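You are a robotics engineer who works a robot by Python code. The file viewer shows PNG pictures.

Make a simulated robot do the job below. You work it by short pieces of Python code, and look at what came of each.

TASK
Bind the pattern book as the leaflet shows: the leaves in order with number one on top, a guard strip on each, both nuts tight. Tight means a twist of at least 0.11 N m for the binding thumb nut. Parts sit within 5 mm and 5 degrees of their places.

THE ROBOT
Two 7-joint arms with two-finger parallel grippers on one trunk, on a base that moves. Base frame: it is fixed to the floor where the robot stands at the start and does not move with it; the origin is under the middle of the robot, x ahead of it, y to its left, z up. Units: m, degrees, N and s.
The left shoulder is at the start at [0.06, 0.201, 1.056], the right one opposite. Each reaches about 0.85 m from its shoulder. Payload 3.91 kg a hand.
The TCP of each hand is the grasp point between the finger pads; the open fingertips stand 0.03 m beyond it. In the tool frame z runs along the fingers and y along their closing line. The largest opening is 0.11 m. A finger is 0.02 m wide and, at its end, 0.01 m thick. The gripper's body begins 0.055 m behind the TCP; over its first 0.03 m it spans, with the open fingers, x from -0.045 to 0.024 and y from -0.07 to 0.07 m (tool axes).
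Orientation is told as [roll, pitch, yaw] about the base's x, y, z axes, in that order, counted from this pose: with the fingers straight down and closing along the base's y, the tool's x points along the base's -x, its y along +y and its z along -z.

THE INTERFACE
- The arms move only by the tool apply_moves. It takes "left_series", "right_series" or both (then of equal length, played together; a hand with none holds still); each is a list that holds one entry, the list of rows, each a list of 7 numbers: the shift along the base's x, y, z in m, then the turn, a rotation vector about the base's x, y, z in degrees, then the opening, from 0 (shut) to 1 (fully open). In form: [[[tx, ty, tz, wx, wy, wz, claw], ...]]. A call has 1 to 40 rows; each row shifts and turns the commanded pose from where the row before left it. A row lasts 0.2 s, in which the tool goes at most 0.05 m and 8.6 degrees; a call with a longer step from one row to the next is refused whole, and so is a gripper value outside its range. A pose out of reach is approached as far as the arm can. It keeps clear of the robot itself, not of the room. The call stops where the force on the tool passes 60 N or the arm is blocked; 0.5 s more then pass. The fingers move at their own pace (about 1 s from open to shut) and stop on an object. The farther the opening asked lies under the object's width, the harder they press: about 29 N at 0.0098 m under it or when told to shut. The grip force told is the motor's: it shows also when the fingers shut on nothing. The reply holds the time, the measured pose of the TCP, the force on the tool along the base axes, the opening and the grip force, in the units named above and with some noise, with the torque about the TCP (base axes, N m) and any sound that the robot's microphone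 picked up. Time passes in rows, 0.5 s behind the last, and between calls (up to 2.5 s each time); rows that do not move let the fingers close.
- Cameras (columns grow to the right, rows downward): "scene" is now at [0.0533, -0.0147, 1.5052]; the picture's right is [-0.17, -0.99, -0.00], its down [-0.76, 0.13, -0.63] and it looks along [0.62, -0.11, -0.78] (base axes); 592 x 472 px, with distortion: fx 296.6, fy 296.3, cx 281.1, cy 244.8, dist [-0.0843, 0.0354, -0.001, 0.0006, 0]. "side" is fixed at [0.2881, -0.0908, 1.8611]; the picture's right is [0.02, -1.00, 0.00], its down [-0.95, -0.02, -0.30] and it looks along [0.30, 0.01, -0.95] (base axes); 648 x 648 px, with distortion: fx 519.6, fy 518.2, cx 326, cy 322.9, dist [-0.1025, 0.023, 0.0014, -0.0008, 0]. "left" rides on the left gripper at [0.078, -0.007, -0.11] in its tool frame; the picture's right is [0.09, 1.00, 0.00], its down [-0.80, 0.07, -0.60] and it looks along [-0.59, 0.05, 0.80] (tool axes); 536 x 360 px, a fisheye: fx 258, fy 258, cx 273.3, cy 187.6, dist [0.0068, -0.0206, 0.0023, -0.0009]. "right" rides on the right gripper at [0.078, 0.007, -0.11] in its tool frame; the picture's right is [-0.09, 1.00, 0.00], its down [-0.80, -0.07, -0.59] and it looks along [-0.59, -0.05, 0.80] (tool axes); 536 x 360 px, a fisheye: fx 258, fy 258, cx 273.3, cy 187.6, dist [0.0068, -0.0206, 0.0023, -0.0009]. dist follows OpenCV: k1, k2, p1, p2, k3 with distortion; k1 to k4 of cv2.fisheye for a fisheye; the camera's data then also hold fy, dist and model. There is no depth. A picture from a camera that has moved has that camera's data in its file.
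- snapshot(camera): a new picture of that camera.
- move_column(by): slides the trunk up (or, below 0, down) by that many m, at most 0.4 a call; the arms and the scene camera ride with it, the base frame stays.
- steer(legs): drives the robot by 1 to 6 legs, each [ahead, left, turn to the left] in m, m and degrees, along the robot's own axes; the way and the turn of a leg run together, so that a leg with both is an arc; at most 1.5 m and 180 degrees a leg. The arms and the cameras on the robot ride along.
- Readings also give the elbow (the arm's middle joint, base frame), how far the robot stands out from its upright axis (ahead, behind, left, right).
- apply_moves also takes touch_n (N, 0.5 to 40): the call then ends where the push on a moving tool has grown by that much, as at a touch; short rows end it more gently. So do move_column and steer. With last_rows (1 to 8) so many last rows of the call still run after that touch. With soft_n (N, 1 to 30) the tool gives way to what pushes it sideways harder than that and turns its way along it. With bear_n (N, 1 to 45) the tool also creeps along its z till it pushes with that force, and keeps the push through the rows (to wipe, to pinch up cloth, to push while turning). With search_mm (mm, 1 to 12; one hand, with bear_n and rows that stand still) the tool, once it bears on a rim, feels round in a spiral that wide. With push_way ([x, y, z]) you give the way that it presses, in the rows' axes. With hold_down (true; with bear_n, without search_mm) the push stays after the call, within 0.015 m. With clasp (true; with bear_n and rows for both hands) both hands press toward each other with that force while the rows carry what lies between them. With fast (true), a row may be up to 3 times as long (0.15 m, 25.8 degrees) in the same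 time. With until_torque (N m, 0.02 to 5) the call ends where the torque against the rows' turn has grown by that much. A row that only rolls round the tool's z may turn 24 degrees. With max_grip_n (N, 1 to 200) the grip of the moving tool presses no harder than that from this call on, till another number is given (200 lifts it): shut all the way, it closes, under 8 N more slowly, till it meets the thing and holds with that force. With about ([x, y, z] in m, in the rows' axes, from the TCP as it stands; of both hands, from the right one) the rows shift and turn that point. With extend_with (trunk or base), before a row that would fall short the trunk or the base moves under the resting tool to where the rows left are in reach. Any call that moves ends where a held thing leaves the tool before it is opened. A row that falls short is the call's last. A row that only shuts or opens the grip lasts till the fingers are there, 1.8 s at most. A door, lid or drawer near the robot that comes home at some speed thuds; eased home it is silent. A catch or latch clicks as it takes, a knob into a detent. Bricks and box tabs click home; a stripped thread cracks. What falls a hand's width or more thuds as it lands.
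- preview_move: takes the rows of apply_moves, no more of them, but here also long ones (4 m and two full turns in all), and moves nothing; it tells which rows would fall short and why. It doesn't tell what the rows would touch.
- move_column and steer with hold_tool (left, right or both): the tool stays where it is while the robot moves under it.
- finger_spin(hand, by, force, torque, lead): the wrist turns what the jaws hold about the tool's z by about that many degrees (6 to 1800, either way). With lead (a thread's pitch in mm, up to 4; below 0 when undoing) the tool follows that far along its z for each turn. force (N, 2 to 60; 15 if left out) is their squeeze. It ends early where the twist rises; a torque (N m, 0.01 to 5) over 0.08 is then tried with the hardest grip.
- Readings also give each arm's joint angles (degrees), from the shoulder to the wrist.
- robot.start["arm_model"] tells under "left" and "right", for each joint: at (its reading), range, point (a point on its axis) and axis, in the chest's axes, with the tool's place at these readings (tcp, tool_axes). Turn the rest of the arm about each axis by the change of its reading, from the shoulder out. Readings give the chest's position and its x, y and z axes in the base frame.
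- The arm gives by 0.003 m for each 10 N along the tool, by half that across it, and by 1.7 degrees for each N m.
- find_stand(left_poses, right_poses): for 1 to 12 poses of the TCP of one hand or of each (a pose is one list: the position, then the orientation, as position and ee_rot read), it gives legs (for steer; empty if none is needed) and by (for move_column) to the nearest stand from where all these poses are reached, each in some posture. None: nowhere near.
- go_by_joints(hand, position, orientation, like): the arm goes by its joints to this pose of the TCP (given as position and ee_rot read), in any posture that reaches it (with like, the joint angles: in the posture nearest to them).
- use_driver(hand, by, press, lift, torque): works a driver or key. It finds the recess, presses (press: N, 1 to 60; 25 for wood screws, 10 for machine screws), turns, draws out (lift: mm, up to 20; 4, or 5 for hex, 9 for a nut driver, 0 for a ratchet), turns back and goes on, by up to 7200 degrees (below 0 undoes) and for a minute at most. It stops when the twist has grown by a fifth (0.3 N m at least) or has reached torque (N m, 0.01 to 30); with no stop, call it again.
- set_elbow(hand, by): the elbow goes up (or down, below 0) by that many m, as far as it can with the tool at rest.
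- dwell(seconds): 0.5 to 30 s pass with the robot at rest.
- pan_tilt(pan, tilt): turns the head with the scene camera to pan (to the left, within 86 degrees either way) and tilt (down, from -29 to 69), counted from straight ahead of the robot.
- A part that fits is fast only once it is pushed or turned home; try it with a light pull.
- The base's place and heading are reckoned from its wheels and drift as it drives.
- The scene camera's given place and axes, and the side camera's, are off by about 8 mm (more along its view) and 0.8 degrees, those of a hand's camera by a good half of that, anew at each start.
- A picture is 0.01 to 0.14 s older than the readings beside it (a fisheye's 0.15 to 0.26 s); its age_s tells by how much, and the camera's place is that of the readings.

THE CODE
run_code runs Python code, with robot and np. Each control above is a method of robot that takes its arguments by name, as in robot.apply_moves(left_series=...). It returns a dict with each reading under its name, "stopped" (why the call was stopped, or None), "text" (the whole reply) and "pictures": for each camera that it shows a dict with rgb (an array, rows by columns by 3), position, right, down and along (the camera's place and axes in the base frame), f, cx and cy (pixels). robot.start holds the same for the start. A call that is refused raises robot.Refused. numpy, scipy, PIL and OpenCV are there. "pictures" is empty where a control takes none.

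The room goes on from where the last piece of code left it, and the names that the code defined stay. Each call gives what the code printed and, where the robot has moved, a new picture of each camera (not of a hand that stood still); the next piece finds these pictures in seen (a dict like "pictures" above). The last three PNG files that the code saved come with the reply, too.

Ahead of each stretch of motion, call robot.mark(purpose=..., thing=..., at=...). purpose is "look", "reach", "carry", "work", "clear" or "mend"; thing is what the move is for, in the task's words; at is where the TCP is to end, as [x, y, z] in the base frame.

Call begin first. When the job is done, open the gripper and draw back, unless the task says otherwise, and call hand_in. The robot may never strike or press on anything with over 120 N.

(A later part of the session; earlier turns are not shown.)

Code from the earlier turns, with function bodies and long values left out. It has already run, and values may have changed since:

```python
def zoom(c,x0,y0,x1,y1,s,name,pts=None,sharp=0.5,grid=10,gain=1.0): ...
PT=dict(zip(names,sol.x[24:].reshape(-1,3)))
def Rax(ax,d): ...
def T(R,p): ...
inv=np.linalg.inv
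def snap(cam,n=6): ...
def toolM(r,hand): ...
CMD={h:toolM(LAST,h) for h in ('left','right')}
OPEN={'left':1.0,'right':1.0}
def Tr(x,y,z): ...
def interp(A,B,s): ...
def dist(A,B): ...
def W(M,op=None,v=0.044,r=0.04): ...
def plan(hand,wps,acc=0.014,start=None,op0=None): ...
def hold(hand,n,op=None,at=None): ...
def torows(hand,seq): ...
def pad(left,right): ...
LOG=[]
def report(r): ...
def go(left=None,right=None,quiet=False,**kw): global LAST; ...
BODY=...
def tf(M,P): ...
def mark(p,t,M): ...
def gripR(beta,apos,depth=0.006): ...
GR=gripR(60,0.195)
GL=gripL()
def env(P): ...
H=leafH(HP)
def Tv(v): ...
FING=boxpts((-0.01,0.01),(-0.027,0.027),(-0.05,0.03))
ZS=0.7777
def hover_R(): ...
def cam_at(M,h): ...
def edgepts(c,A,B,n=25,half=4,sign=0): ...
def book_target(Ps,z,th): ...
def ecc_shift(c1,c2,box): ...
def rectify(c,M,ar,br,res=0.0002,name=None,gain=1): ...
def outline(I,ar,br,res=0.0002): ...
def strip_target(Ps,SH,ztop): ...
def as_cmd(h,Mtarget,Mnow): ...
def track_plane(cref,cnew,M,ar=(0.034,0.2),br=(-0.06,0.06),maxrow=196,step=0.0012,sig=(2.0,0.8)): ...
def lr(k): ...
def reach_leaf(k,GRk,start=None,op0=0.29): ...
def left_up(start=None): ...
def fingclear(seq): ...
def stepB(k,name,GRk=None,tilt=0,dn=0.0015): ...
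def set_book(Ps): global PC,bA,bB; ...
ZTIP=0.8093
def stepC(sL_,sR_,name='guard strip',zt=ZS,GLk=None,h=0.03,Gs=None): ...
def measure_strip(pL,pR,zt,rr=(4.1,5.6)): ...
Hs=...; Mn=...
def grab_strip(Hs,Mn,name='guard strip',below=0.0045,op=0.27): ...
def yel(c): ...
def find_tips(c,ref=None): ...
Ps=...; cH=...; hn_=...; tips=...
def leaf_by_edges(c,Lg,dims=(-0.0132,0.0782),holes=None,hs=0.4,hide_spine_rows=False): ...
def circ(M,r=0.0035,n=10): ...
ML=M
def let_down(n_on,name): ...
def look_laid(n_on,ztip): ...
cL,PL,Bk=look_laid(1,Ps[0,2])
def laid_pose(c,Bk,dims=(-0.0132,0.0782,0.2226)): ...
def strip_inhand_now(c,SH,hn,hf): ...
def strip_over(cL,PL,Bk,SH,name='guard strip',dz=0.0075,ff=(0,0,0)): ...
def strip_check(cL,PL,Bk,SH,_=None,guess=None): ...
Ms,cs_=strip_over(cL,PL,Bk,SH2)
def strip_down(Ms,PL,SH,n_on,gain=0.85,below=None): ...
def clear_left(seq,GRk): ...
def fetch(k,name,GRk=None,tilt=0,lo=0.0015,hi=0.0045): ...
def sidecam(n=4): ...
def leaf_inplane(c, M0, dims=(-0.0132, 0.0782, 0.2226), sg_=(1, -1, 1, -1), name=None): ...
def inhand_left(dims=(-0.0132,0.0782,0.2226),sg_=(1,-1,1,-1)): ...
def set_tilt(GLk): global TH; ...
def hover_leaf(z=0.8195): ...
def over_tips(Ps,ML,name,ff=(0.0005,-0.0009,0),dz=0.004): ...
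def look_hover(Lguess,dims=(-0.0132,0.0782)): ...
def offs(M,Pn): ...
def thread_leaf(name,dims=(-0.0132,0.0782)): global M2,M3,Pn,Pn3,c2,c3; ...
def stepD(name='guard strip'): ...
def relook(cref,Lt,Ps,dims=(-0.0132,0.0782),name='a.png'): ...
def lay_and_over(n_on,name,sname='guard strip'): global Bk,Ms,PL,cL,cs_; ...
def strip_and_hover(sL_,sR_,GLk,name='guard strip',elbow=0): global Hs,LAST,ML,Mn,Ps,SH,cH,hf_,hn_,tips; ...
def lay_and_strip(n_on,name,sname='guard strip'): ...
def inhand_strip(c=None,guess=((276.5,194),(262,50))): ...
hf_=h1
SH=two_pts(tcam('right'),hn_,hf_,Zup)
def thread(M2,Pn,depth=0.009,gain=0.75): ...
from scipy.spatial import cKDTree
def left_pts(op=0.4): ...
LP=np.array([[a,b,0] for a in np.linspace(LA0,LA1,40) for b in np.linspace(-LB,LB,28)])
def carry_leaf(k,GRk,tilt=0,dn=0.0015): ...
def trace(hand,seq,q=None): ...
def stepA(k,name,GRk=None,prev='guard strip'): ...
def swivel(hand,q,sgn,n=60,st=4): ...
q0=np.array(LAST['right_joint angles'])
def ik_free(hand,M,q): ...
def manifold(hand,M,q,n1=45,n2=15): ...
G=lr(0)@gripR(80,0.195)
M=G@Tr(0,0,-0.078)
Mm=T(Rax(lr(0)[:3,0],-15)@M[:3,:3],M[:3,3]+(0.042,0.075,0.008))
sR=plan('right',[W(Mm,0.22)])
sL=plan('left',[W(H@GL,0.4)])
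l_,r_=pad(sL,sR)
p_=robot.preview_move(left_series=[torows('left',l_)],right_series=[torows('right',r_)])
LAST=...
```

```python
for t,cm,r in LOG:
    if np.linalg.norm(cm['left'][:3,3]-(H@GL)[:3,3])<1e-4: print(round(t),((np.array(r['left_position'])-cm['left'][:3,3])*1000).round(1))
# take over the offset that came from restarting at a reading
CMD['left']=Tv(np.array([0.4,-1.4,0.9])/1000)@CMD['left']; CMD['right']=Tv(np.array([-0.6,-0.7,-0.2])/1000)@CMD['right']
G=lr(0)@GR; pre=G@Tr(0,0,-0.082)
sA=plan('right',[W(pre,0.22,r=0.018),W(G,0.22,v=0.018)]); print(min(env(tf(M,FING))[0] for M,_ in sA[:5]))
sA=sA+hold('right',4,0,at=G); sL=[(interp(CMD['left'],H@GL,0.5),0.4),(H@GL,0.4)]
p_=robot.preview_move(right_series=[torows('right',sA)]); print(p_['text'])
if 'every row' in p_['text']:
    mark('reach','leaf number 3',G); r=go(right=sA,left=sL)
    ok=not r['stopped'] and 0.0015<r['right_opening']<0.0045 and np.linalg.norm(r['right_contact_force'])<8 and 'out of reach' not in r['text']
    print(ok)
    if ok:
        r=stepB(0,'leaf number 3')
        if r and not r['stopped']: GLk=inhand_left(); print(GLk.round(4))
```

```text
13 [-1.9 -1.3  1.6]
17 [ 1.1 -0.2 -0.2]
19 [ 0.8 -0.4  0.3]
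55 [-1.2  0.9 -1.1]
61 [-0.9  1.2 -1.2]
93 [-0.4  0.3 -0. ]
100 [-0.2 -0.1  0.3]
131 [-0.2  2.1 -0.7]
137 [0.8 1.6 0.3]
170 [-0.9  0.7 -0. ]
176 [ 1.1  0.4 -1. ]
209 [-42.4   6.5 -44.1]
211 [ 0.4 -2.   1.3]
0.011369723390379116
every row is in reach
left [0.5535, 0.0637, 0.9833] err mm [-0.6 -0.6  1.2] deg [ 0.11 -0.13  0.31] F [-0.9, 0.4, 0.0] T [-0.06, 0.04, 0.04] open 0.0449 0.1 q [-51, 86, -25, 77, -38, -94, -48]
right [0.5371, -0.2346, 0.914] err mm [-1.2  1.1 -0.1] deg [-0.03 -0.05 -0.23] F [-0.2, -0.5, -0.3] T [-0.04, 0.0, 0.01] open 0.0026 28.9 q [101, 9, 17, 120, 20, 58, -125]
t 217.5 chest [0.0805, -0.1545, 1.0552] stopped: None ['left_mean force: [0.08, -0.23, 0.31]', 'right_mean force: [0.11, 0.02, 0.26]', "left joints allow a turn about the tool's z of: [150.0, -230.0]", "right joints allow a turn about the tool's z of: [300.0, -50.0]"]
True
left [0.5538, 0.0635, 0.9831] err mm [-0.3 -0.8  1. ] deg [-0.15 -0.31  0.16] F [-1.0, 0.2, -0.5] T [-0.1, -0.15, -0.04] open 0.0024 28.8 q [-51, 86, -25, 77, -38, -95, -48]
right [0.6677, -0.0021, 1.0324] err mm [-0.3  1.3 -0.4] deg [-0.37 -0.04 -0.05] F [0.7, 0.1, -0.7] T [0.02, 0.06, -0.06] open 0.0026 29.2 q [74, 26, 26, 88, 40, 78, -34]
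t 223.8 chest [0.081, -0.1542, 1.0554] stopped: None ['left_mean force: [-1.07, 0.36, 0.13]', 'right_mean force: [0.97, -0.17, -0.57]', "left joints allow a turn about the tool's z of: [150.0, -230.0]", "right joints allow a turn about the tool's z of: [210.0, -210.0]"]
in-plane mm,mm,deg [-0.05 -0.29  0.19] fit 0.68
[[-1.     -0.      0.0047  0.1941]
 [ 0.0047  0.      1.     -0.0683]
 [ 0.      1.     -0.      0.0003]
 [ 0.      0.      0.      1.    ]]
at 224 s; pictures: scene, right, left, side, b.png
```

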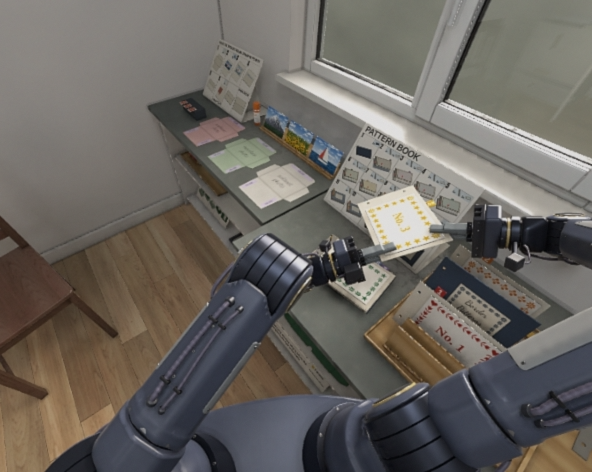

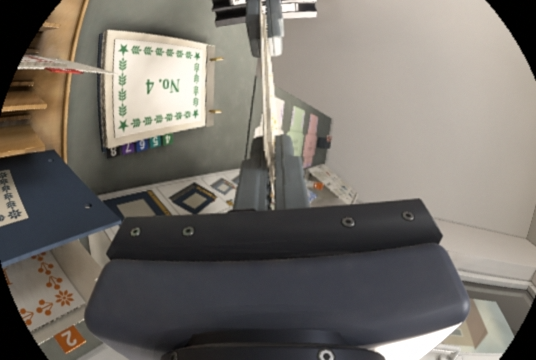

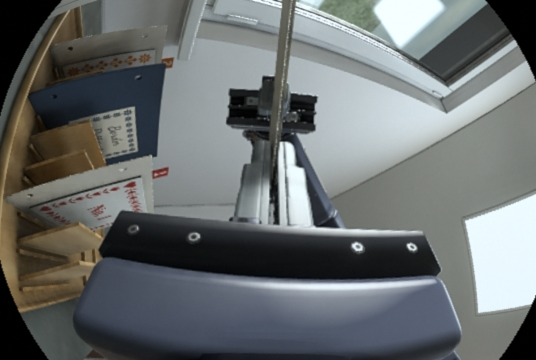

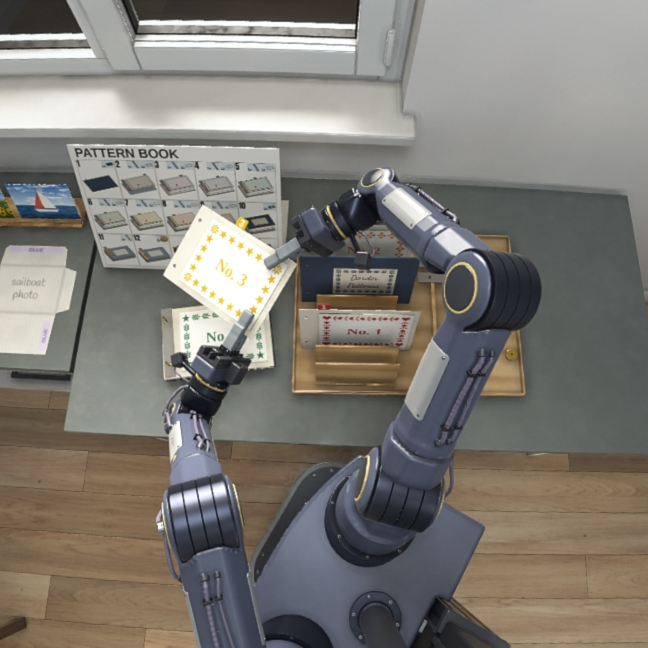

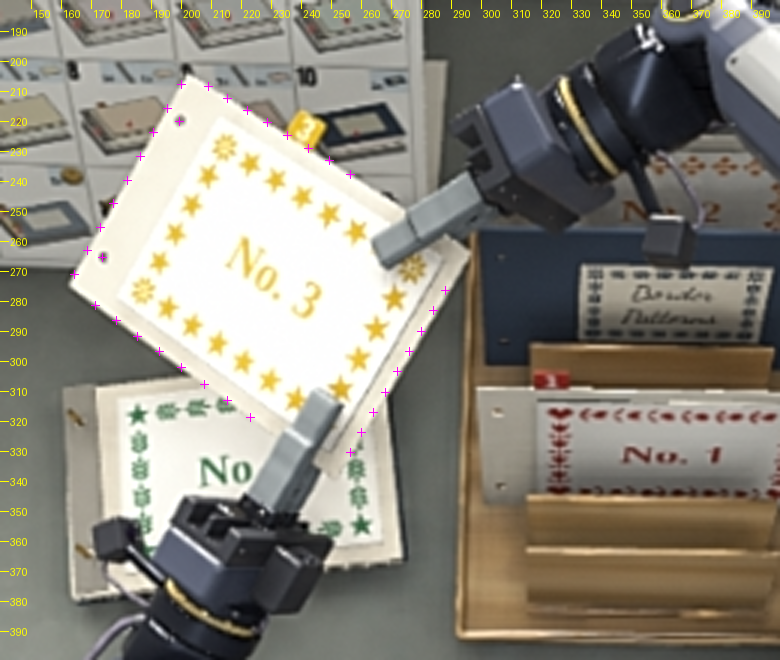

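```python
def go(left=None,right=None,quiet=False,**kw):
    global LAST
    left,right=pad(left,right); n=len(left or right)
    for i in range(0,n,40):
        a={h+'_series':[torows(h,s[i:i+40])] for h,s in (('left',left),('right',right)) if s}
        r=robot.apply_moves(**a,**kw); LAST=r
        if not r['stopped'] and 'out of reach' in r['text']: r['stopped']='fell short'
        for h,s in (('left',left),('right',right)):
            if s:
                CMD[h],OPEN[h]=s[i:i+40][-1]
                if r['stopped']: CMD[h]=toolM(r,h)
        LOG.append((r['time_s'],{h:CMD[h].copy() for h in CMD},{k:v for k,v in r.items() if k!='pictures'}))
        if r['stopped']: break
    if not quiet or r['stopped']: report(r)
    return r
set_book(PL*[1,1,0]+[0,0,ZTIP]); ok=strip_and_hover('s5L','s5R',GLk); print(ok)
```

```text
tilt 11.777674424113249
left [0.5368, 0.0424, 0.8608] err mm [-2.2  1.3  1.4] deg [0.35 0.22 0.07] F [0.5, 0.5, 0.5] T [0.0, 0.01, -0.02] open 0.0024 28.7 q [-65, 90, -14, 93, 11, -74, -77]
right [0.7464, -0.3505, 0.8336] err mm [0.  1.  0.4] deg [ 0.2  -0.2  -0.03] F [-0.2, -0.7, 0.2] T [0.01, -0.03, -0.02] open 0.0295 0.0 q [90, 33, 17, 84, -19, 46, -96]
t 229.7 chest [0.0813, -0.1553, 1.0558] stopped: None ["left joints allow a turn about the tool's z of: [40.0, -330.0]", "right joints allow a turn about the tool's z of: [320.0, -100.0]"]
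holes [[0.7456, -0.3165, 0.7779], [0.7468, -0.4165, 0.7779]] moved mm [[-0.3, -0.8, 0.2], [-0.3, -1.1, 0.3]] r 3.89 5.57 0.04 0.06
left [0.5368, 0.0424, 0.8608] err mm [-2.2  1.3  1.4] deg [0.35 0.22 0.07] F [-0.8, -0.5, 0.3] T [-0.02, 0.04, 0.02] open 0.0024 29.5 q [-65, 90, -14, 93, 11, -74, -77]
right [0.7457, -0.3542, 0.8036] err mm [ 0.4 -0.4  1.1] deg [ 0.2  -0.27  0.18] F [0.1, -0.1, -0.8] T [0.0, -0.02, 0.01] open 0.023 29.1 q [90, 37, 16, 83, -20, 42, -96]
t 231.6 chest [0.0813, -0.1553, 1.0558] stopped: None ["right joints allow a turn about the tool's z of: [320.0, -100.0]"]
in hand [[-0.0376, -0.0003, 0.0252], [0.0624, 0.0002, 0.0252]] [([276.31, 196.79], 4.35), ([263.11, 54.37], 6.83)]
left [0.5368, 0.0425, 0.8607] err mm [-2.2  1.4  1.3] deg [0.35 0.22 0.07] F [0.8, -0.1, -0.3] T [-0.06, 0.0, 0.02] open 0.0024 28.7 q [-65, 90, -14, 93, 11, -74, -77]
right [0.5431, 0.2999, 0.8908] err mm [ 0.8  1.3 -0.7] deg [0.1  0.02 0.12] F [0.2, 0.5, -0.2] T [-0.01, 0.01, 0.01] open 0.023 29.0 q [17, 65, 44, 60, -61, 78, -100]
t 237.5 chest [0.0807, -0.1536, 1.0558] stopped: None ['left_mean force: [-0.26, -0.07, 0.06]', 'right_mean force: [-0.13, -0.33, -0.02]', "right joints allow a turn about the tool's z of: [290.0, -70.0]"]
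elbow [0.5416, -0.0076, 1.1613]
tips [[326.15, 143.26], [326.67, 27.84]] [[0.5256, 0.2526, 0.8102], [0.6242, 0.269, 0.8102]]
holes [[0.5246, 0.235, 0.8231], [0.6232, 0.2516, 0.8231]] tilt [11.57  0.01] fit 0.47 [40, 40, 37]
True
at 238 s; pictures: scene, right, left, side, b.png, a.png
```

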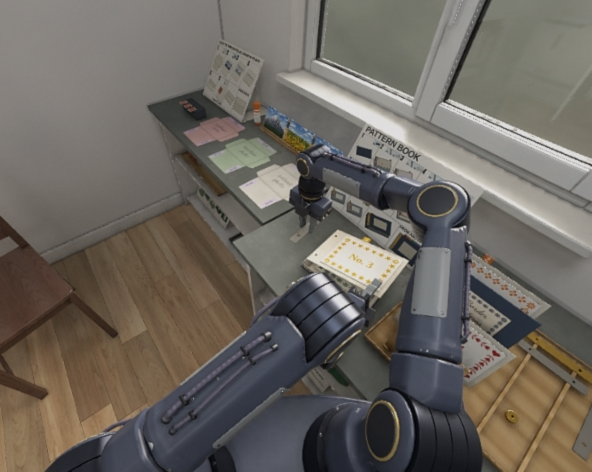

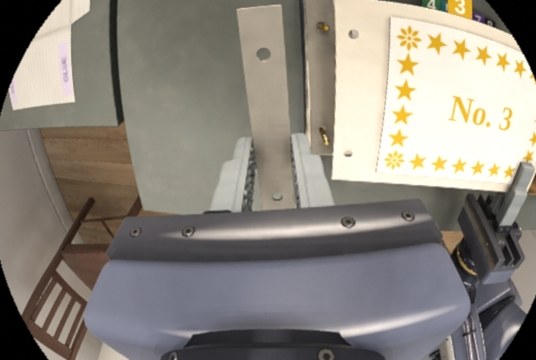

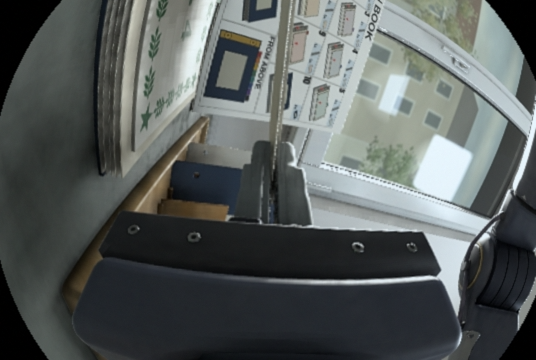

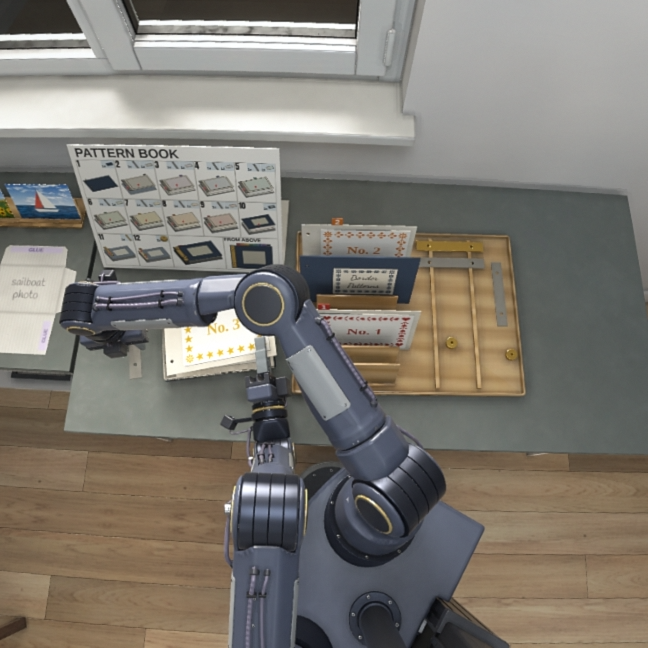

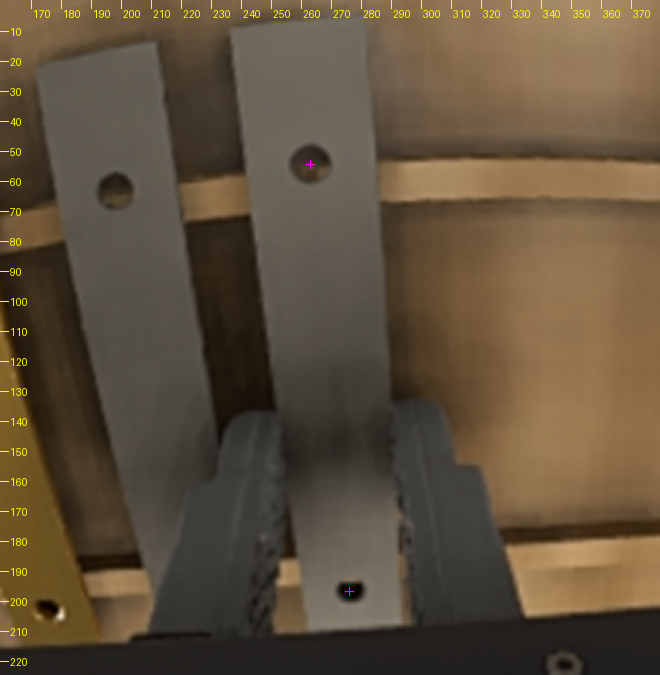

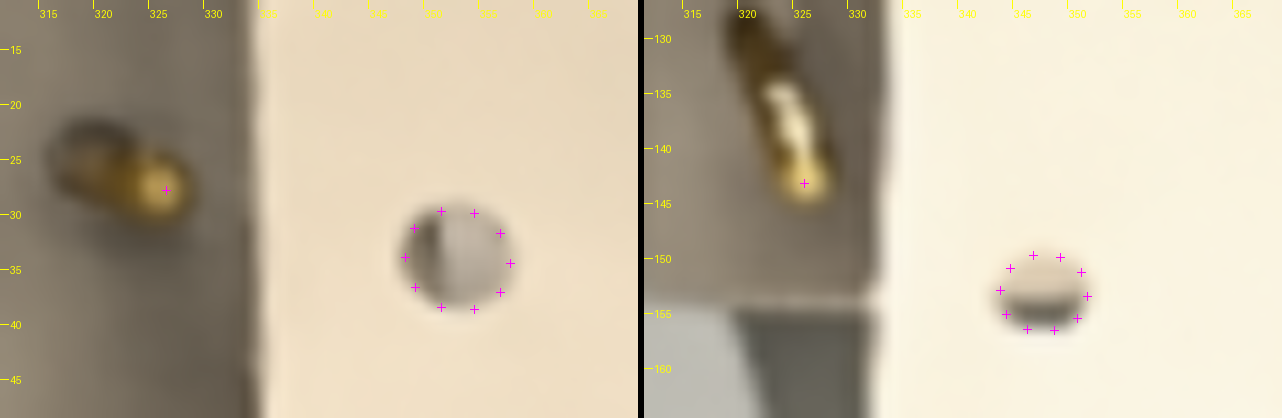

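```python
ok=thread_leaf('leaf number 3'); print(ok)
```

```text
left [0.5399, 0.059, 0.8527] err mm [ 0.5 -0.5  0.6] deg [ 0.2  -0.02  0.34] F [-0.4, -0.7, 0.0] T [-0.07, 0.02, -0.03] open 0.0024 29.2 q [-63, 91, -15, 92, 9, -74, -75]
right [0.5432, 0.3001, 0.8913] err mm [ 0.9  1.5 -0.2] deg [0.1  0.02 0.12] F [-0.4, 0.2, 0.1] T [0.02, 0.0, -0.02] open 0.023 28.8 q [17, 64, 44, 60, -61, 78, -100]
t 238.8 chest [0.0807, -0.1536, 1.0558] stopped: None ["left joints allow a turn about the tool's z of: [40.0, -330.0]"]
bg shift [0.26 0.01] tip blob shift [-0.64 -0.39] from hole centre 2.51
holes minus tips (a,b,z) mm [[0.86, -0.24, 4.38], [0.73, -0.18, 4.33]] tilt [11.91 -0.03] fit 0.57
TCP z 0.8394043712300487 body clearance [0.02   0.0033 0.2641]
left [0.537, 0.0604, 0.8385] err mm [-2.2  0.1 -0.9] deg [0.39 0.04 0.29] F [-0.1, 0.2, 1.0] T [-0.01, 0.0, 0.01] open 0.0024 29.2 q [-62, 93, -15, 90, 9, -75, -75]
right [0.5432, 0.3001, 0.8913] err mm [ 0.9  1.5 -0.2] deg [0.1  0.02 0.12] F [-0.7, 0.1, 1.5] T [-0.01, -0.03, -0.03] open 0.023 29.1 q [17, 65, 44, 60, -61, 78, -100]
t 240.7 chest [0.0807, -0.1535, 1.0558] stopped: None ["left joints allow a turn about the tool's z of: [40.0, -320.0]"]
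bg shift [ 0.25 -0.02] tip blob shift [-1.25  0.08] from hole centre 1.95
holes minus tips (a,b,z) mm [[0.79, -1.29, -11.86], [0.42, -1.26, -11.97]] tilt [12.06 -0.06] fit 0.6
True
at 241 s; pictures: scene, left, side, a.png, b.png
```

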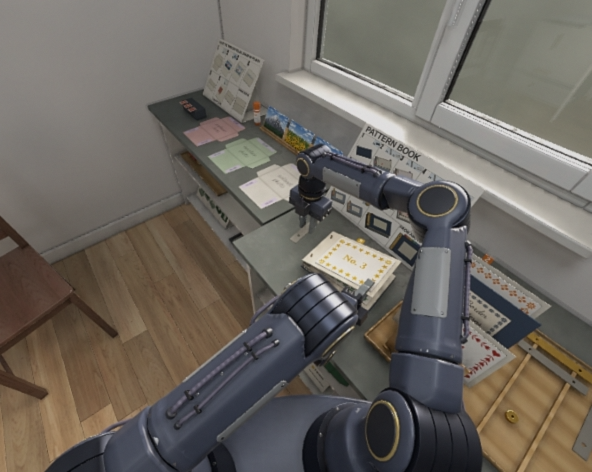

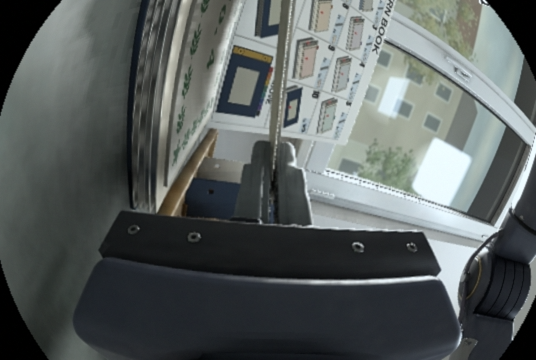

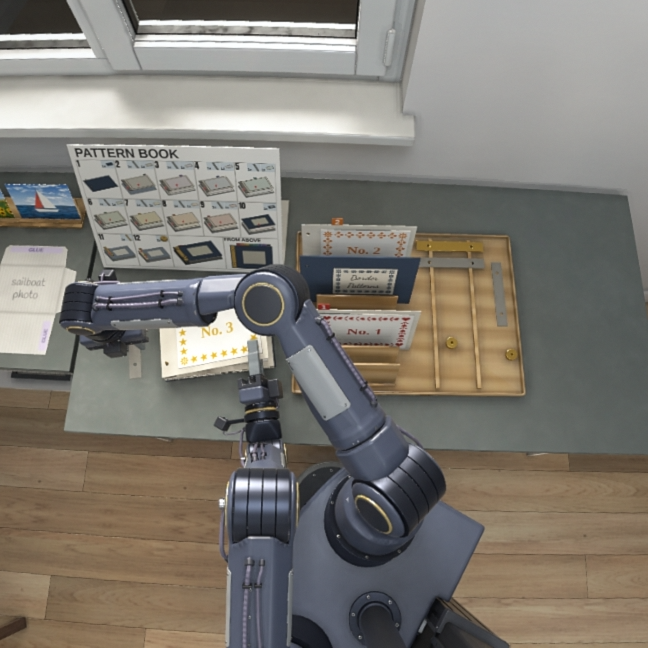

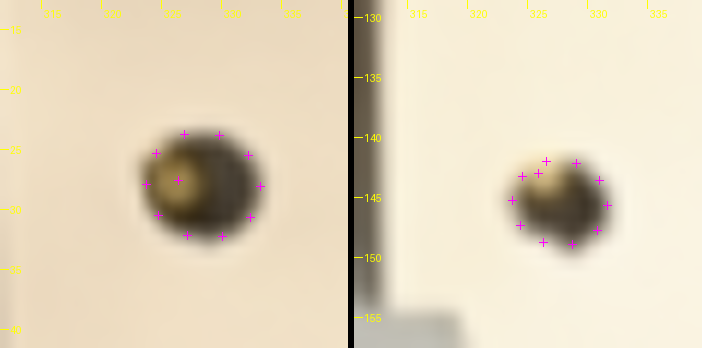

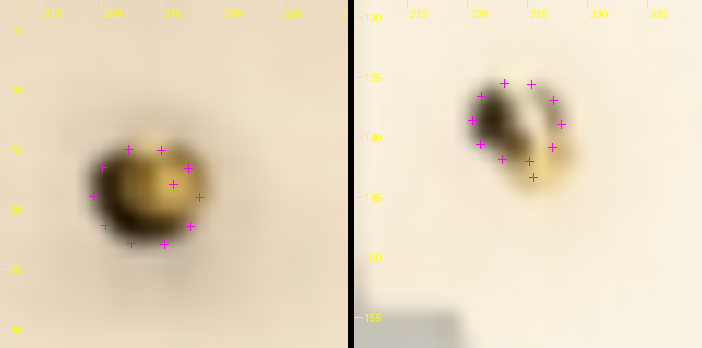

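```python
ok=lay_and_over(5,'leaf number 3'); print(ok)
```

```text
opening 0.6761478892402362
left [0.4853, 0.049, 0.8404] err mm [ 0.3 -2.1  1.1] deg [0.29 0.02 0.29] F [0.4, 0.4, 0.0] T [0.03, -0.05, 0.0] open 0.074 0.1 q [-64, 92, -14, 102, 10, -85, -74]
right [0.5432, 0.3001, 0.8913] err mm [ 0.9  1.5 -0.2] deg [0.1  0.02 0.12] F [-0.3, -0.1, -0.3] T [0.0, 0.01, 0.03] open 0.023 28.4 q [17, 65, 44, 60, -61, 78, -100]
t 243.8 chest [0.0806, -0.1536, 1.0558] stopped: None ["left joints allow a turn about the tool's z of: [30.0, -330.0]"]
tips [[326.22, 141.99], [326.02, 27.86]] [[0.5262, 0.2526, 0.8091], [0.6242, 0.2694, 0.8091]] z by spacing 0.8079
below tips 26.2 expected 24.5 offset [ 0.2 -1.4] yaw -0.94 tilt [0.26 0.14] 0.63
left [0.4852, 0.0493, 0.8404] err mm [ 0.2 -1.8  1.1] deg [0.29 0.02 0.29] F [-0.1, 0.7, 0.3] T [0.02, -0.01, -0.02] open 0.074 0.1 q [-64, 92, -14, 102, 10, -85, -74]
right [0.5645, 0.2568, 0.8419] err mm [1.6 1.9 0.6] deg [ 0.08 -0.    0.2 ] F [-0.3, -0.6, -0.4] T [-0.02, 0.02, -0.04] open 0.023 29.0 q [24, 64, 42, 70, -63, 70, -100]
t 245.8 chest [0.0807, -0.1537, 1.0558] stopped: None ["right joints allow a turn about the tool's z of: [300.0, -70.0]"]
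tips minus holes (tool) mm [[-2.07, -0.41, 8.04], [-2.64, -0.22, 8.06]] rms 0.36 adj [-2.6  0.4 -0.4] [ 0.02 -0.06 -0.15]
True
at 246 s; pictures: scene, right, left, side, c.png, a.png
```

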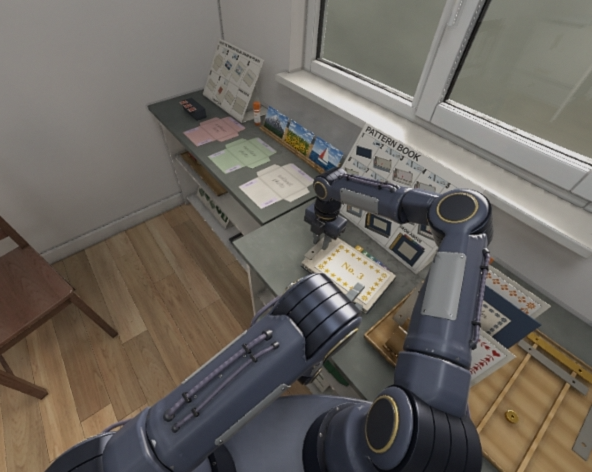

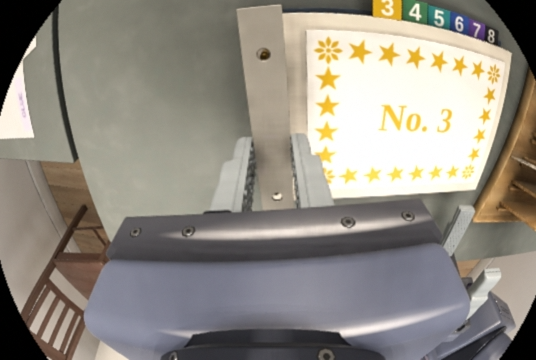

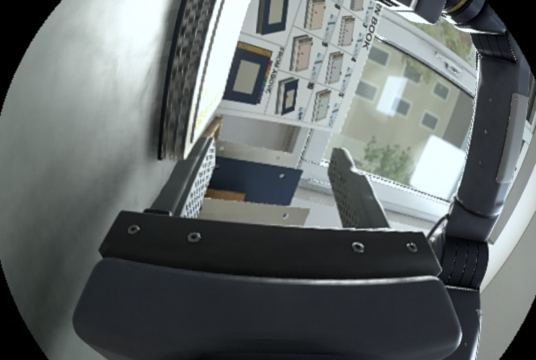

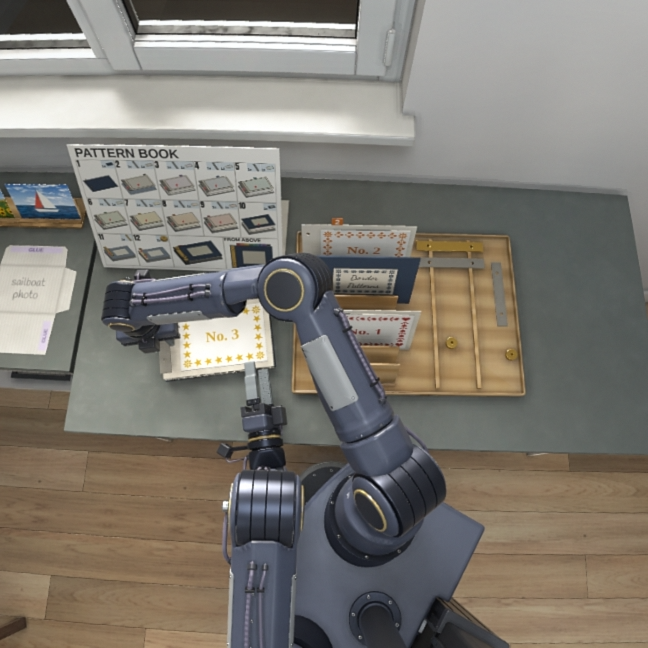

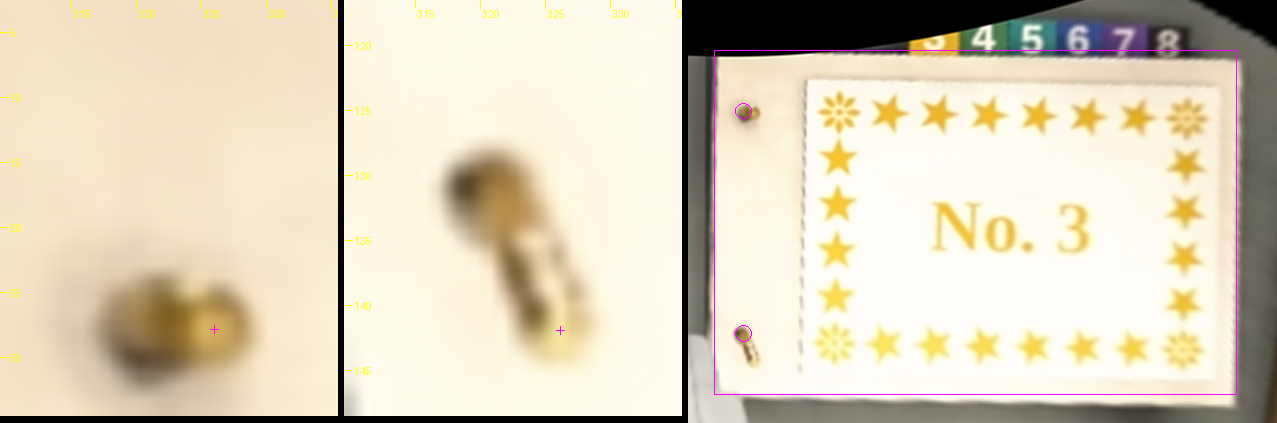

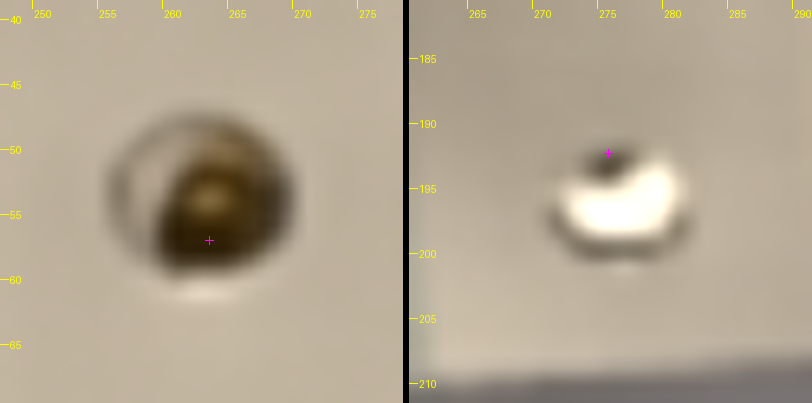

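```python
def strip_near(Ms,PL,SH,gain=0.75,dz=0.003):
    Hn=tf(Ms,SH); Pt=PL.copy(); Pt[:,:2]=Hn[:,:2]+(PL-Hn)[:,:2]*gain
    T1=as_cmd('right',strip_target(Pt,SH,PL[0,2]+dz),Ms)
    go(right=[(interp(CMD['right'],T1,0.6),0),(T1,0)])
    return strip_check(cL,PL,Bk,SH)
def strip_seat(Ms,PL,SH,below,gain=0.6,thr=0.0007):
    Hn=tf(Ms,SH); d=(PL-Hn)[:,:2]; Pt=PL.copy(); Pt[:,:2]=Hn[:,:2]+(d*gain if np.linalg.norm(d.mean(0))>thr else 0)
    over=0.03-SH[:,2].mean()
    T1=as_cmd('right',strip_target(Pt,SH,min(Hn[:,2].mean(),PL[0,2]+0.002)),Ms); T2=as_cmd('right',strip_target(Pt,SH,PL[0,2]-below+0.002+over),Ms)
    s=[(T1,0)]+plan('right',[W(T1@Tr(0,0,0.006),v=0.004,r=0),W(T2,v=0.012)],acc=0.005,start=T1)+[(T2,0)]
    r=go(right=s); c=snap('right',3); zoom(c,200,0,400,225,3,'b.png'); return r
Ms,cs_=strip_near(Ms,PL,SH)
d=tf(inv(Ms),PL)-SH
if np.linalg.norm(d[:,:2],axis=1).max()<0.0016: r=strip_seat(Ms,PL,SH,0.0255)
```

```text
left [0.4852, 0.0492, 0.8404] err mm [ 0.2 -1.9  1.1] deg [0.29 0.02 0.29] F [-0.6, 0.7, -0.2] T [-0.01, 0.01, 0.0] open 0.074 0.0 q [-64, 92, -14, 102, 10, -85, -74]
right [0.563, 0.2566, 0.8367] err mm [1.9 1.8 0.5] deg [0.07 0.08 0.28] F [0.5, 1.0, -0.2] T [-0.01, 0.03, 0.0] open 0.023 29.0 q [24, 64, 41, 70, -63, 70, -99]
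t 246.7 chest [0.0807, -0.1537, 1.0558] stopped: None ["right joints allow a turn about the tool's z of: [300.0, -70.0]"]
tips minus holes (tool) mm [[0.24, 0.4, 3.27], [-0.33, 0.52, 3.29]] rms 0.38 adj [-2.3  0.9 -0.3] [-0.1  -0.01 -0.04]
left [0.4852, 0.0492, 0.8404] err mm [ 0.2 -1.9  1.1] deg [0.29 0.02 0.29] F [0.1, -0.6, 0.1] T [-0.02, 0.0, 0.02] open 0.074 0.1 q [-64, 92, -14, 102, 10, -85, -74]
right [0.5608, 0.2562, 0.8135] err mm [-0.3  1.4 -0.8] deg [ 0.1  -0.03  0.18] F [0.1, -1.2, 0.7] T [0.02, 0.03, 0.0] open 0.023 29.0 q [24, 66, 40, 70, -64, 67, -99]
t 248.1 chest [0.0807, -0.1537, 1.0558] stopped: None ["right joints allow a turn about the tool's z of: [300.0, -70.0]"]
at 248 s; pictures: scene, right, side, a.png, b.png
```

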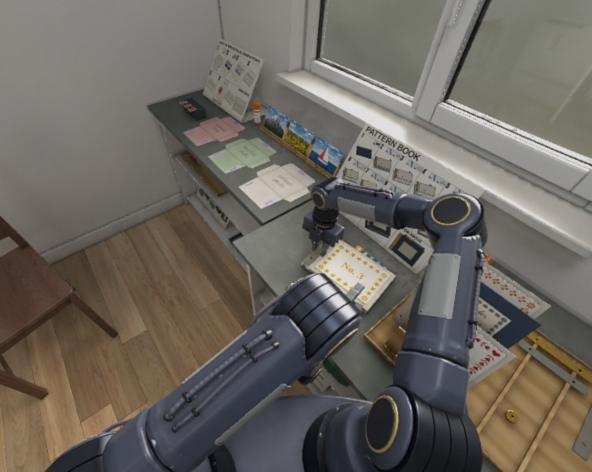

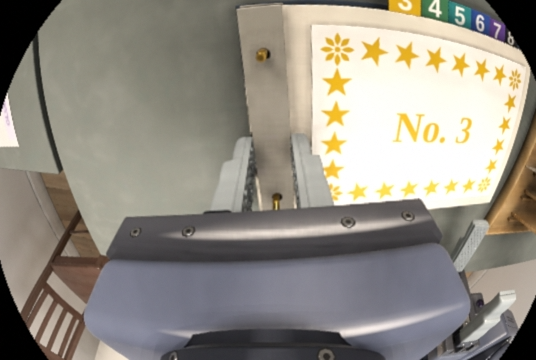

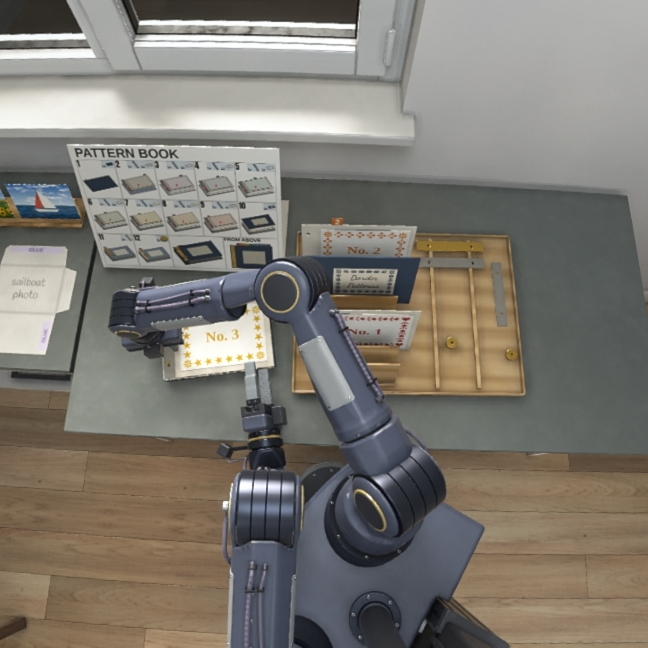

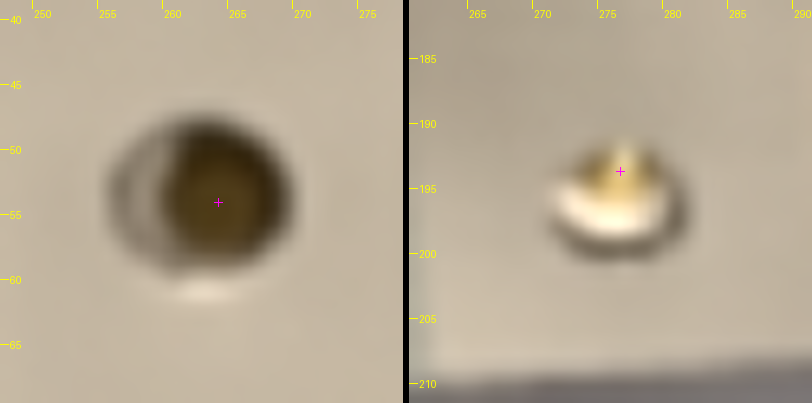

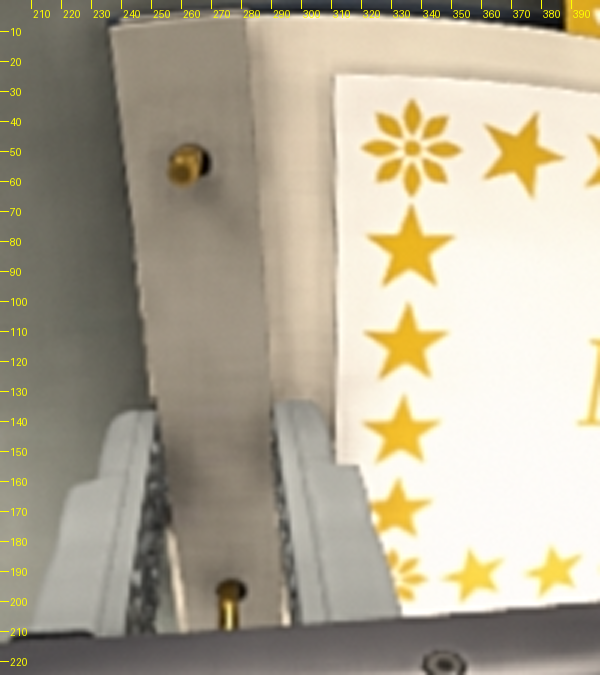

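```python
sB=carry_leaf(7,GR,7); tr=cKDTree(left_pts())
print(min(tr.query(tf(M@inv(GR),LP))[0].min() for M,_ in sB[:-4]))
ok=fetch(7,'leaf number 2',tilt=7); print(ok)
if ok: GLk=inhand_left(); print(GLk.round(4))
```

```text
0.03433606363734098
left [0.5547, 0.0632, 0.9833] err mm [ 0.6 -1.1  1.2] deg [0.08 0.01 0.29] F [-0.1, 0.2, 0.4] T [0.02, -0.04, 0.04] open 0.0445 0.0 q [-53, 88, -29, 76, -34, -96, -46]
right [0.7927, -0.2312, 0.9137] err mm [-0.4  0.7 -0.4] deg [-0.11  0.14  0.07] F [-0.6, -0.3, 0.3] T [-0.03, -0.03, -0.01] open 0.0027 28.4 q [94, 46, 45, 58, -10, 82, -89]
t 255.8 chest [0.0795, -0.1546, 1.0561] stopped: None ['left_mean force: [0.16, -0.14, 0.05]', 'right_mean force: [-0.02, 0.1, -0.14]', "left joints allow a turn about the tool's z of: [130.0, -230.0]", "right joints allow a turn about the tool's z of: [280.0, -100.0]"]
left [0.5549, 0.0636, 0.9833] err mm [ 0.8 -0.7  1.2] deg [ 0.35 -0.3   0.41] F [0.2, -0.7, -0.8] T [-0.06, -0.09, 0.0] open 0.0022 29.3 q [-53, 88, -29, 76, -34, -96, -46]
right [0.6679, -0.0026, 1.0328] err mm [-0.1  0.8 -0. ] deg [ 0.17 -0.22 -0.04] F [-0.1, 0.6, -1.2] T [0.04, 0.09, -0.03] open 0.0027 29.5 q [89, 32, 50, 88, 29, 72, -26]
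t 262.1 chest [0.0811, -0.1547, 1.056] stopped: None ['left_mean force: [-0.06, -0.4, 0.15]', 'right_mean force: [-0.04, 0.33, -0.41]', "left joints allow a turn about the tool's z of: [130.0, -230.0]", "right joints allow a turn about the tool's z of: [210.0, -210.0]"]
True
in-plane mm,mm,deg [-2.97 -0.83  0.11] fit 0.61
[[-1.     -0.      0.0034  0.1971]
 [ 0.0034  0.      1.     -0.0678]
 [ 0.      1.      0.      0.0003]
 [ 0.      0.      0.      1.    ]]
at 262 s; pictures: scene, right, left, side, b.png
```

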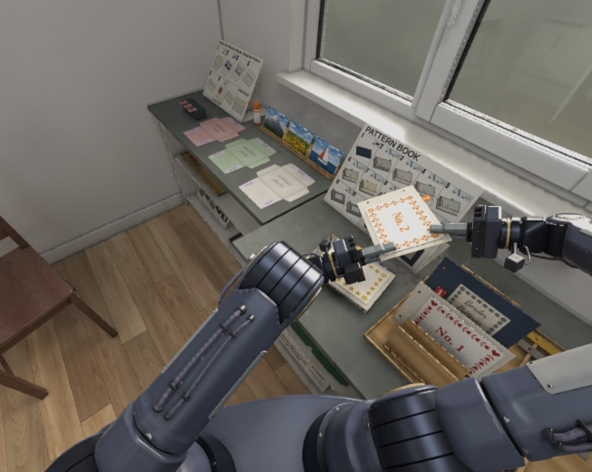

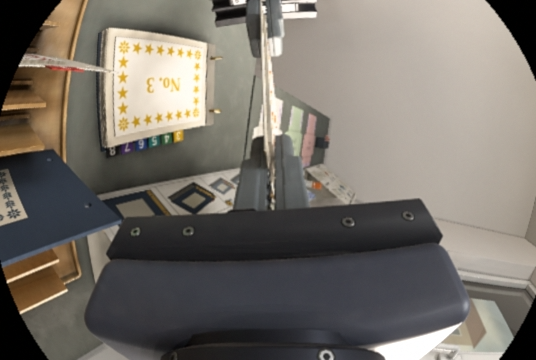

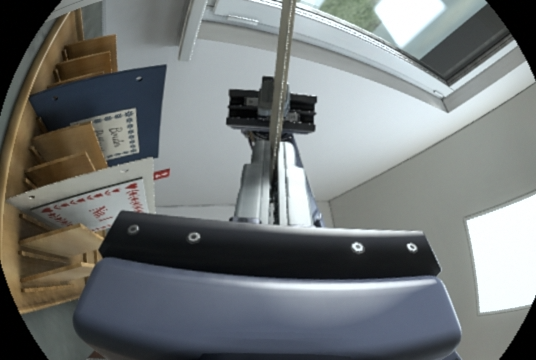

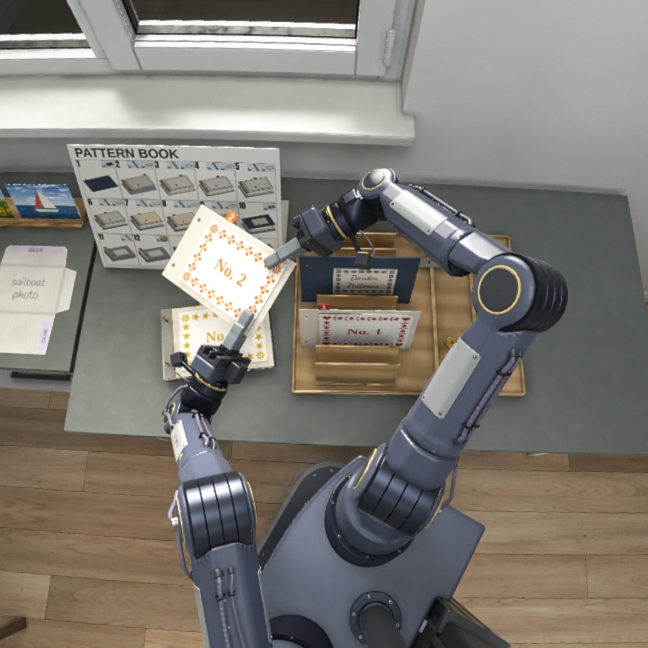

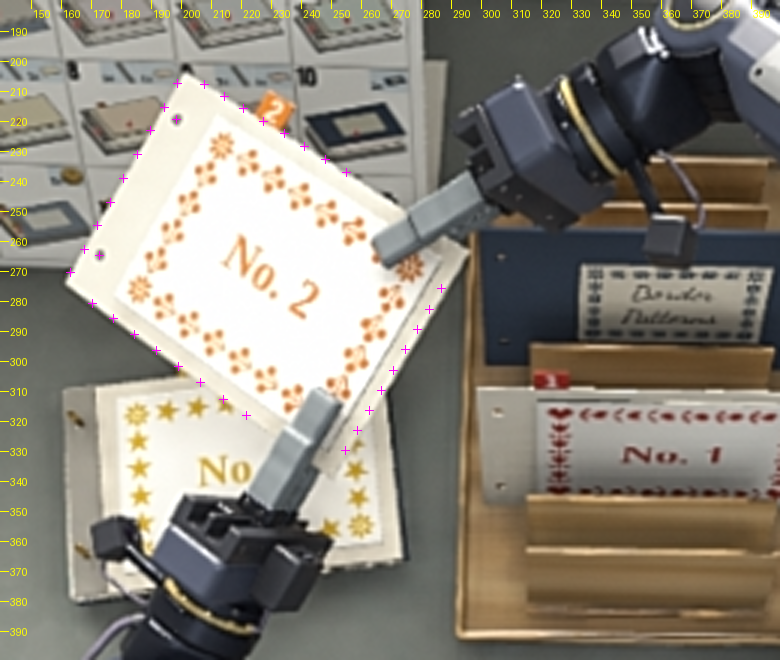

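```python
def strip_and_hover(sL_,sR_,GLk,name='guard strip',elbow=0):
    global Hs,Mn,SH,hn_,hf_,cH,Ps,ML,tips,LAST
    set_tilt(GLk)
    r=stepC(sL_,sR_,GLk=GLk)
    if not r or r['stopped']: return False
    Hs,Mn=measure_strip(PT[sL_],PT[sR_],ZS)
    if np.abs(Hs-[PT[sL_],PT[sR_]]).max()>0.004: print('CHECK strip'); return False
    Hs[:,2]=0.5*(Hs[:,2]+ZS+0.0005)
    r=grab_strip(Hs,Mn)
    if r['stopped'] or not 0.02<r['right_opening']<0.025 or np.linalg.norm(r['right_contact_force'])>6: print('CHECK grip'); return False
    c=snap('right'); SH,hn_,hf_=inhand_strip(c); zoom(c,160,0,380,225,3,'b.png',pts=[hn_,hf_])
    r=stepD()
    if not r or r['stopped']: return False
    print('elbow',r['right_elbow'])
    if elbow:
        r=robot.set_elbow(hand='right',by=elbow-r['right_elbow'][2]); LAST=r; report(r); print(r['right_elbow'])
    cH,Ps,ML,tips=look_hover(hover_leaf()); return True
# what the swivel looks like at the hover pose
Ct=T(np.array(LAST['chest axes']).T,LAST['chest position'])
for q_,e_ in manifold('right',hover_R(),np.array([17,65,44,60,-61,78,-100.]),24,2)[::2]: print(q_.round(),e_.round(3))
```

```text
[ 19.  67.  49.  60. -66.  81. -99.] [ 0.549 -0.009  1.147]
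[  17.   65.   44.   60.  -61.   78. -100.] [ 0.542 -0.007  1.16 ]
[  15.   63.   39.   60.  -56.   76. -101.] [ 0.535 -0.004  1.172]
[  12.   62.   33.   60.  -52.   74. -103.] [ 0.527 -0.001  1.183]
[  10.   61.   28.   60.  -47.   72. -105.] [0.518 0.003 1.193]
[   8.   60.   23.   60.  -42.   70. -107.] [0.509 0.007 1.202]
[   5.   59.   17.   60.  -38.   69. -109.] [0.499 0.011 1.21 ]
[   3.   58.   12.   60.  -33.   67. -111.] [0.489 0.016 1.217]
[   0.   58.    7.   60.  -28.   66. -113.] [0.479 0.021 1.224]
[  -2.   58.    1.   60.  -23.   65. -115.] [0.468 0.026 1.229]
[  -5.   58.   -4.   60.  -19.   64. -118.] [0.457 0.031 1.233]
[  -7.   58.   -9.   60.  -14.   63. -120.] [0.446 0.037 1.236]
[ -10.   59.  -14.   60.   -9.   63. -123.] [0.435 0.042 1.238]
[ -12.   59.  -20.   60.   -4.   63. -125.] [0.424 0.048 1.239]
at 262 s; pictures: none, as the robot has not moved
```

```python
set_book(PL*[1,1,0]+[0,0,ZTIP]); ok=strip_and_hover('s6L','s6R',GLk,elbow=1.213); print(ok)
```

```text
tilt 11.587971938782388
left [0.5393, 0.0406, 0.8591] err mm [ 0.2 -0.1 -0.3] deg [-0.   -0.06  0.18] F [0.5, 0.0, 0.6] T [0.0, 0.0, 0.02] open 0.0022 28.9 q [-68, 91, -18, 92, 13, -73, -72]
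right [0.7836, -0.3513, 0.8342] err mm [-0.2 -0.5  1. ] deg [0.  0.  0.1] F [-0.8, 0.7, -0.9] T [0.02, 0.0, 0.0] open 0.0296 0.0 q [100, 42, 38, 74, -37, 55, -85]
t 268.0 chest [0.081, -0.1557, 1.0568] stopped: None ["left joints allow a turn about the tool's z of: [30.0, -330.0]", "right joints allow a turn about the tool's z of: [310.0, -100.0]"]
holes [[0.7833, -0.3162, 0.7774], [0.7846, -0.4162, 0.7774]] moved mm [[-0.1, -1.2, -0.2], [0.3, -1.6, -0.3]] r 4.24 5.62 0.12 0.06
left [0.5393, 0.0406, 0.8591] err mm [ 0.2 -0.1 -0.3] deg [-0.   -0.06  0.18] F [0.0, -0.1, -0.5] T [-0.02, 0.05, -0.02] open 0.0022 28.9 q [-68, 91, -18, 92, 13, -73, -72]
right [0.7825, -0.352, 0.8029] err mm [-0.7 -0.8  0.7] deg [-0.1  -0.08  0.01] F [1.2, 0.6, -1.1] T [0.04, -0.02, 0.04] open 0.0229 29.2 q [98, 45, 36, 74, -39, 52, -85]
t 270.0 chest [0.081, -0.1557, 1.0568] stopped: None ["right joints allow a turn about the tool's z of: [310.0, -100.0]"]
in hand [[-0.0363, 0.0001, 0.0242], [0.0637, -0.0002, 0.0242]] [([276.75, 196.15], 4.46), ([262.1, 52.36], 6.75)]
left [0.5393, 0.0407, 0.8591] err mm [ 0.2  0.  -0.3] deg [-0.   -0.06  0.18] F [-0.2, 0.3, -0.7] T [-0.07, 0.01, 0.02] open 0.0022 28.8 q [-69, 91, -18, 92, 13, -73, -72]
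right [0.5422, 0.3016, 0.891] err mm [-0.7  0.5 -0.5] deg [0.3  0.05 0.07] F [-0.4, 0.0, -0.4] T [-0.01, 0.03, -0.03] open 0.0228 28.7 q [19, 67, 51, 60, -67, 81, -98]
t 275.9 chest [0.0813, -0.1537, 1.0552] stopped: None ['left_mean force: [-0.03, -0.32, 0.16]', 'right_mean force: [0.55, 0.47, 0.02]', "right joints allow a turn about the tool's z of: [290.0, -70.0]"]
elbow [0.547, -0.0101, 1.1437]
left [0.5394, 0.0407, 0.859] err mm [ 0.3  0.  -0.4] deg [-0.   -0.06  0.18] F [-0.3, -0.3, -0.2] T [-0.03, 0.01, -0.01] open 0.0022 29.1 q [-69, 91, -18, 92, 13, -73, -72]
right [0.542, 0.302, 0.8914] err mm [-0.9  0.9 -0.1] deg [0.3  0.05 0.07] F [-0.5, -0.3, 0.5] T [-0.01, 0.0, 0.0] open 0.0228 29.0 q [5, 59, 18, 60, -38, 68, -108]
t 277.3 chest [0.0812, -0.1536, 1.0555] stopped: None []
[0.4998, 0.01, 1.2119]
tips [[329.94, 142.65], [329.59, 27.3]] [[0.5267, 0.2518, 0.8108], [0.6253, 0.2687, 0.8108]]
holes [[0.5279, 0.2343, 0.8215], [0.6266, 0.2504, 0.8215]] tilt [11.57  0.03] fit 0.42 [40, 40, 33]
True
at 277 s; pictures: scene, right, left, side, b.png, a.png
```

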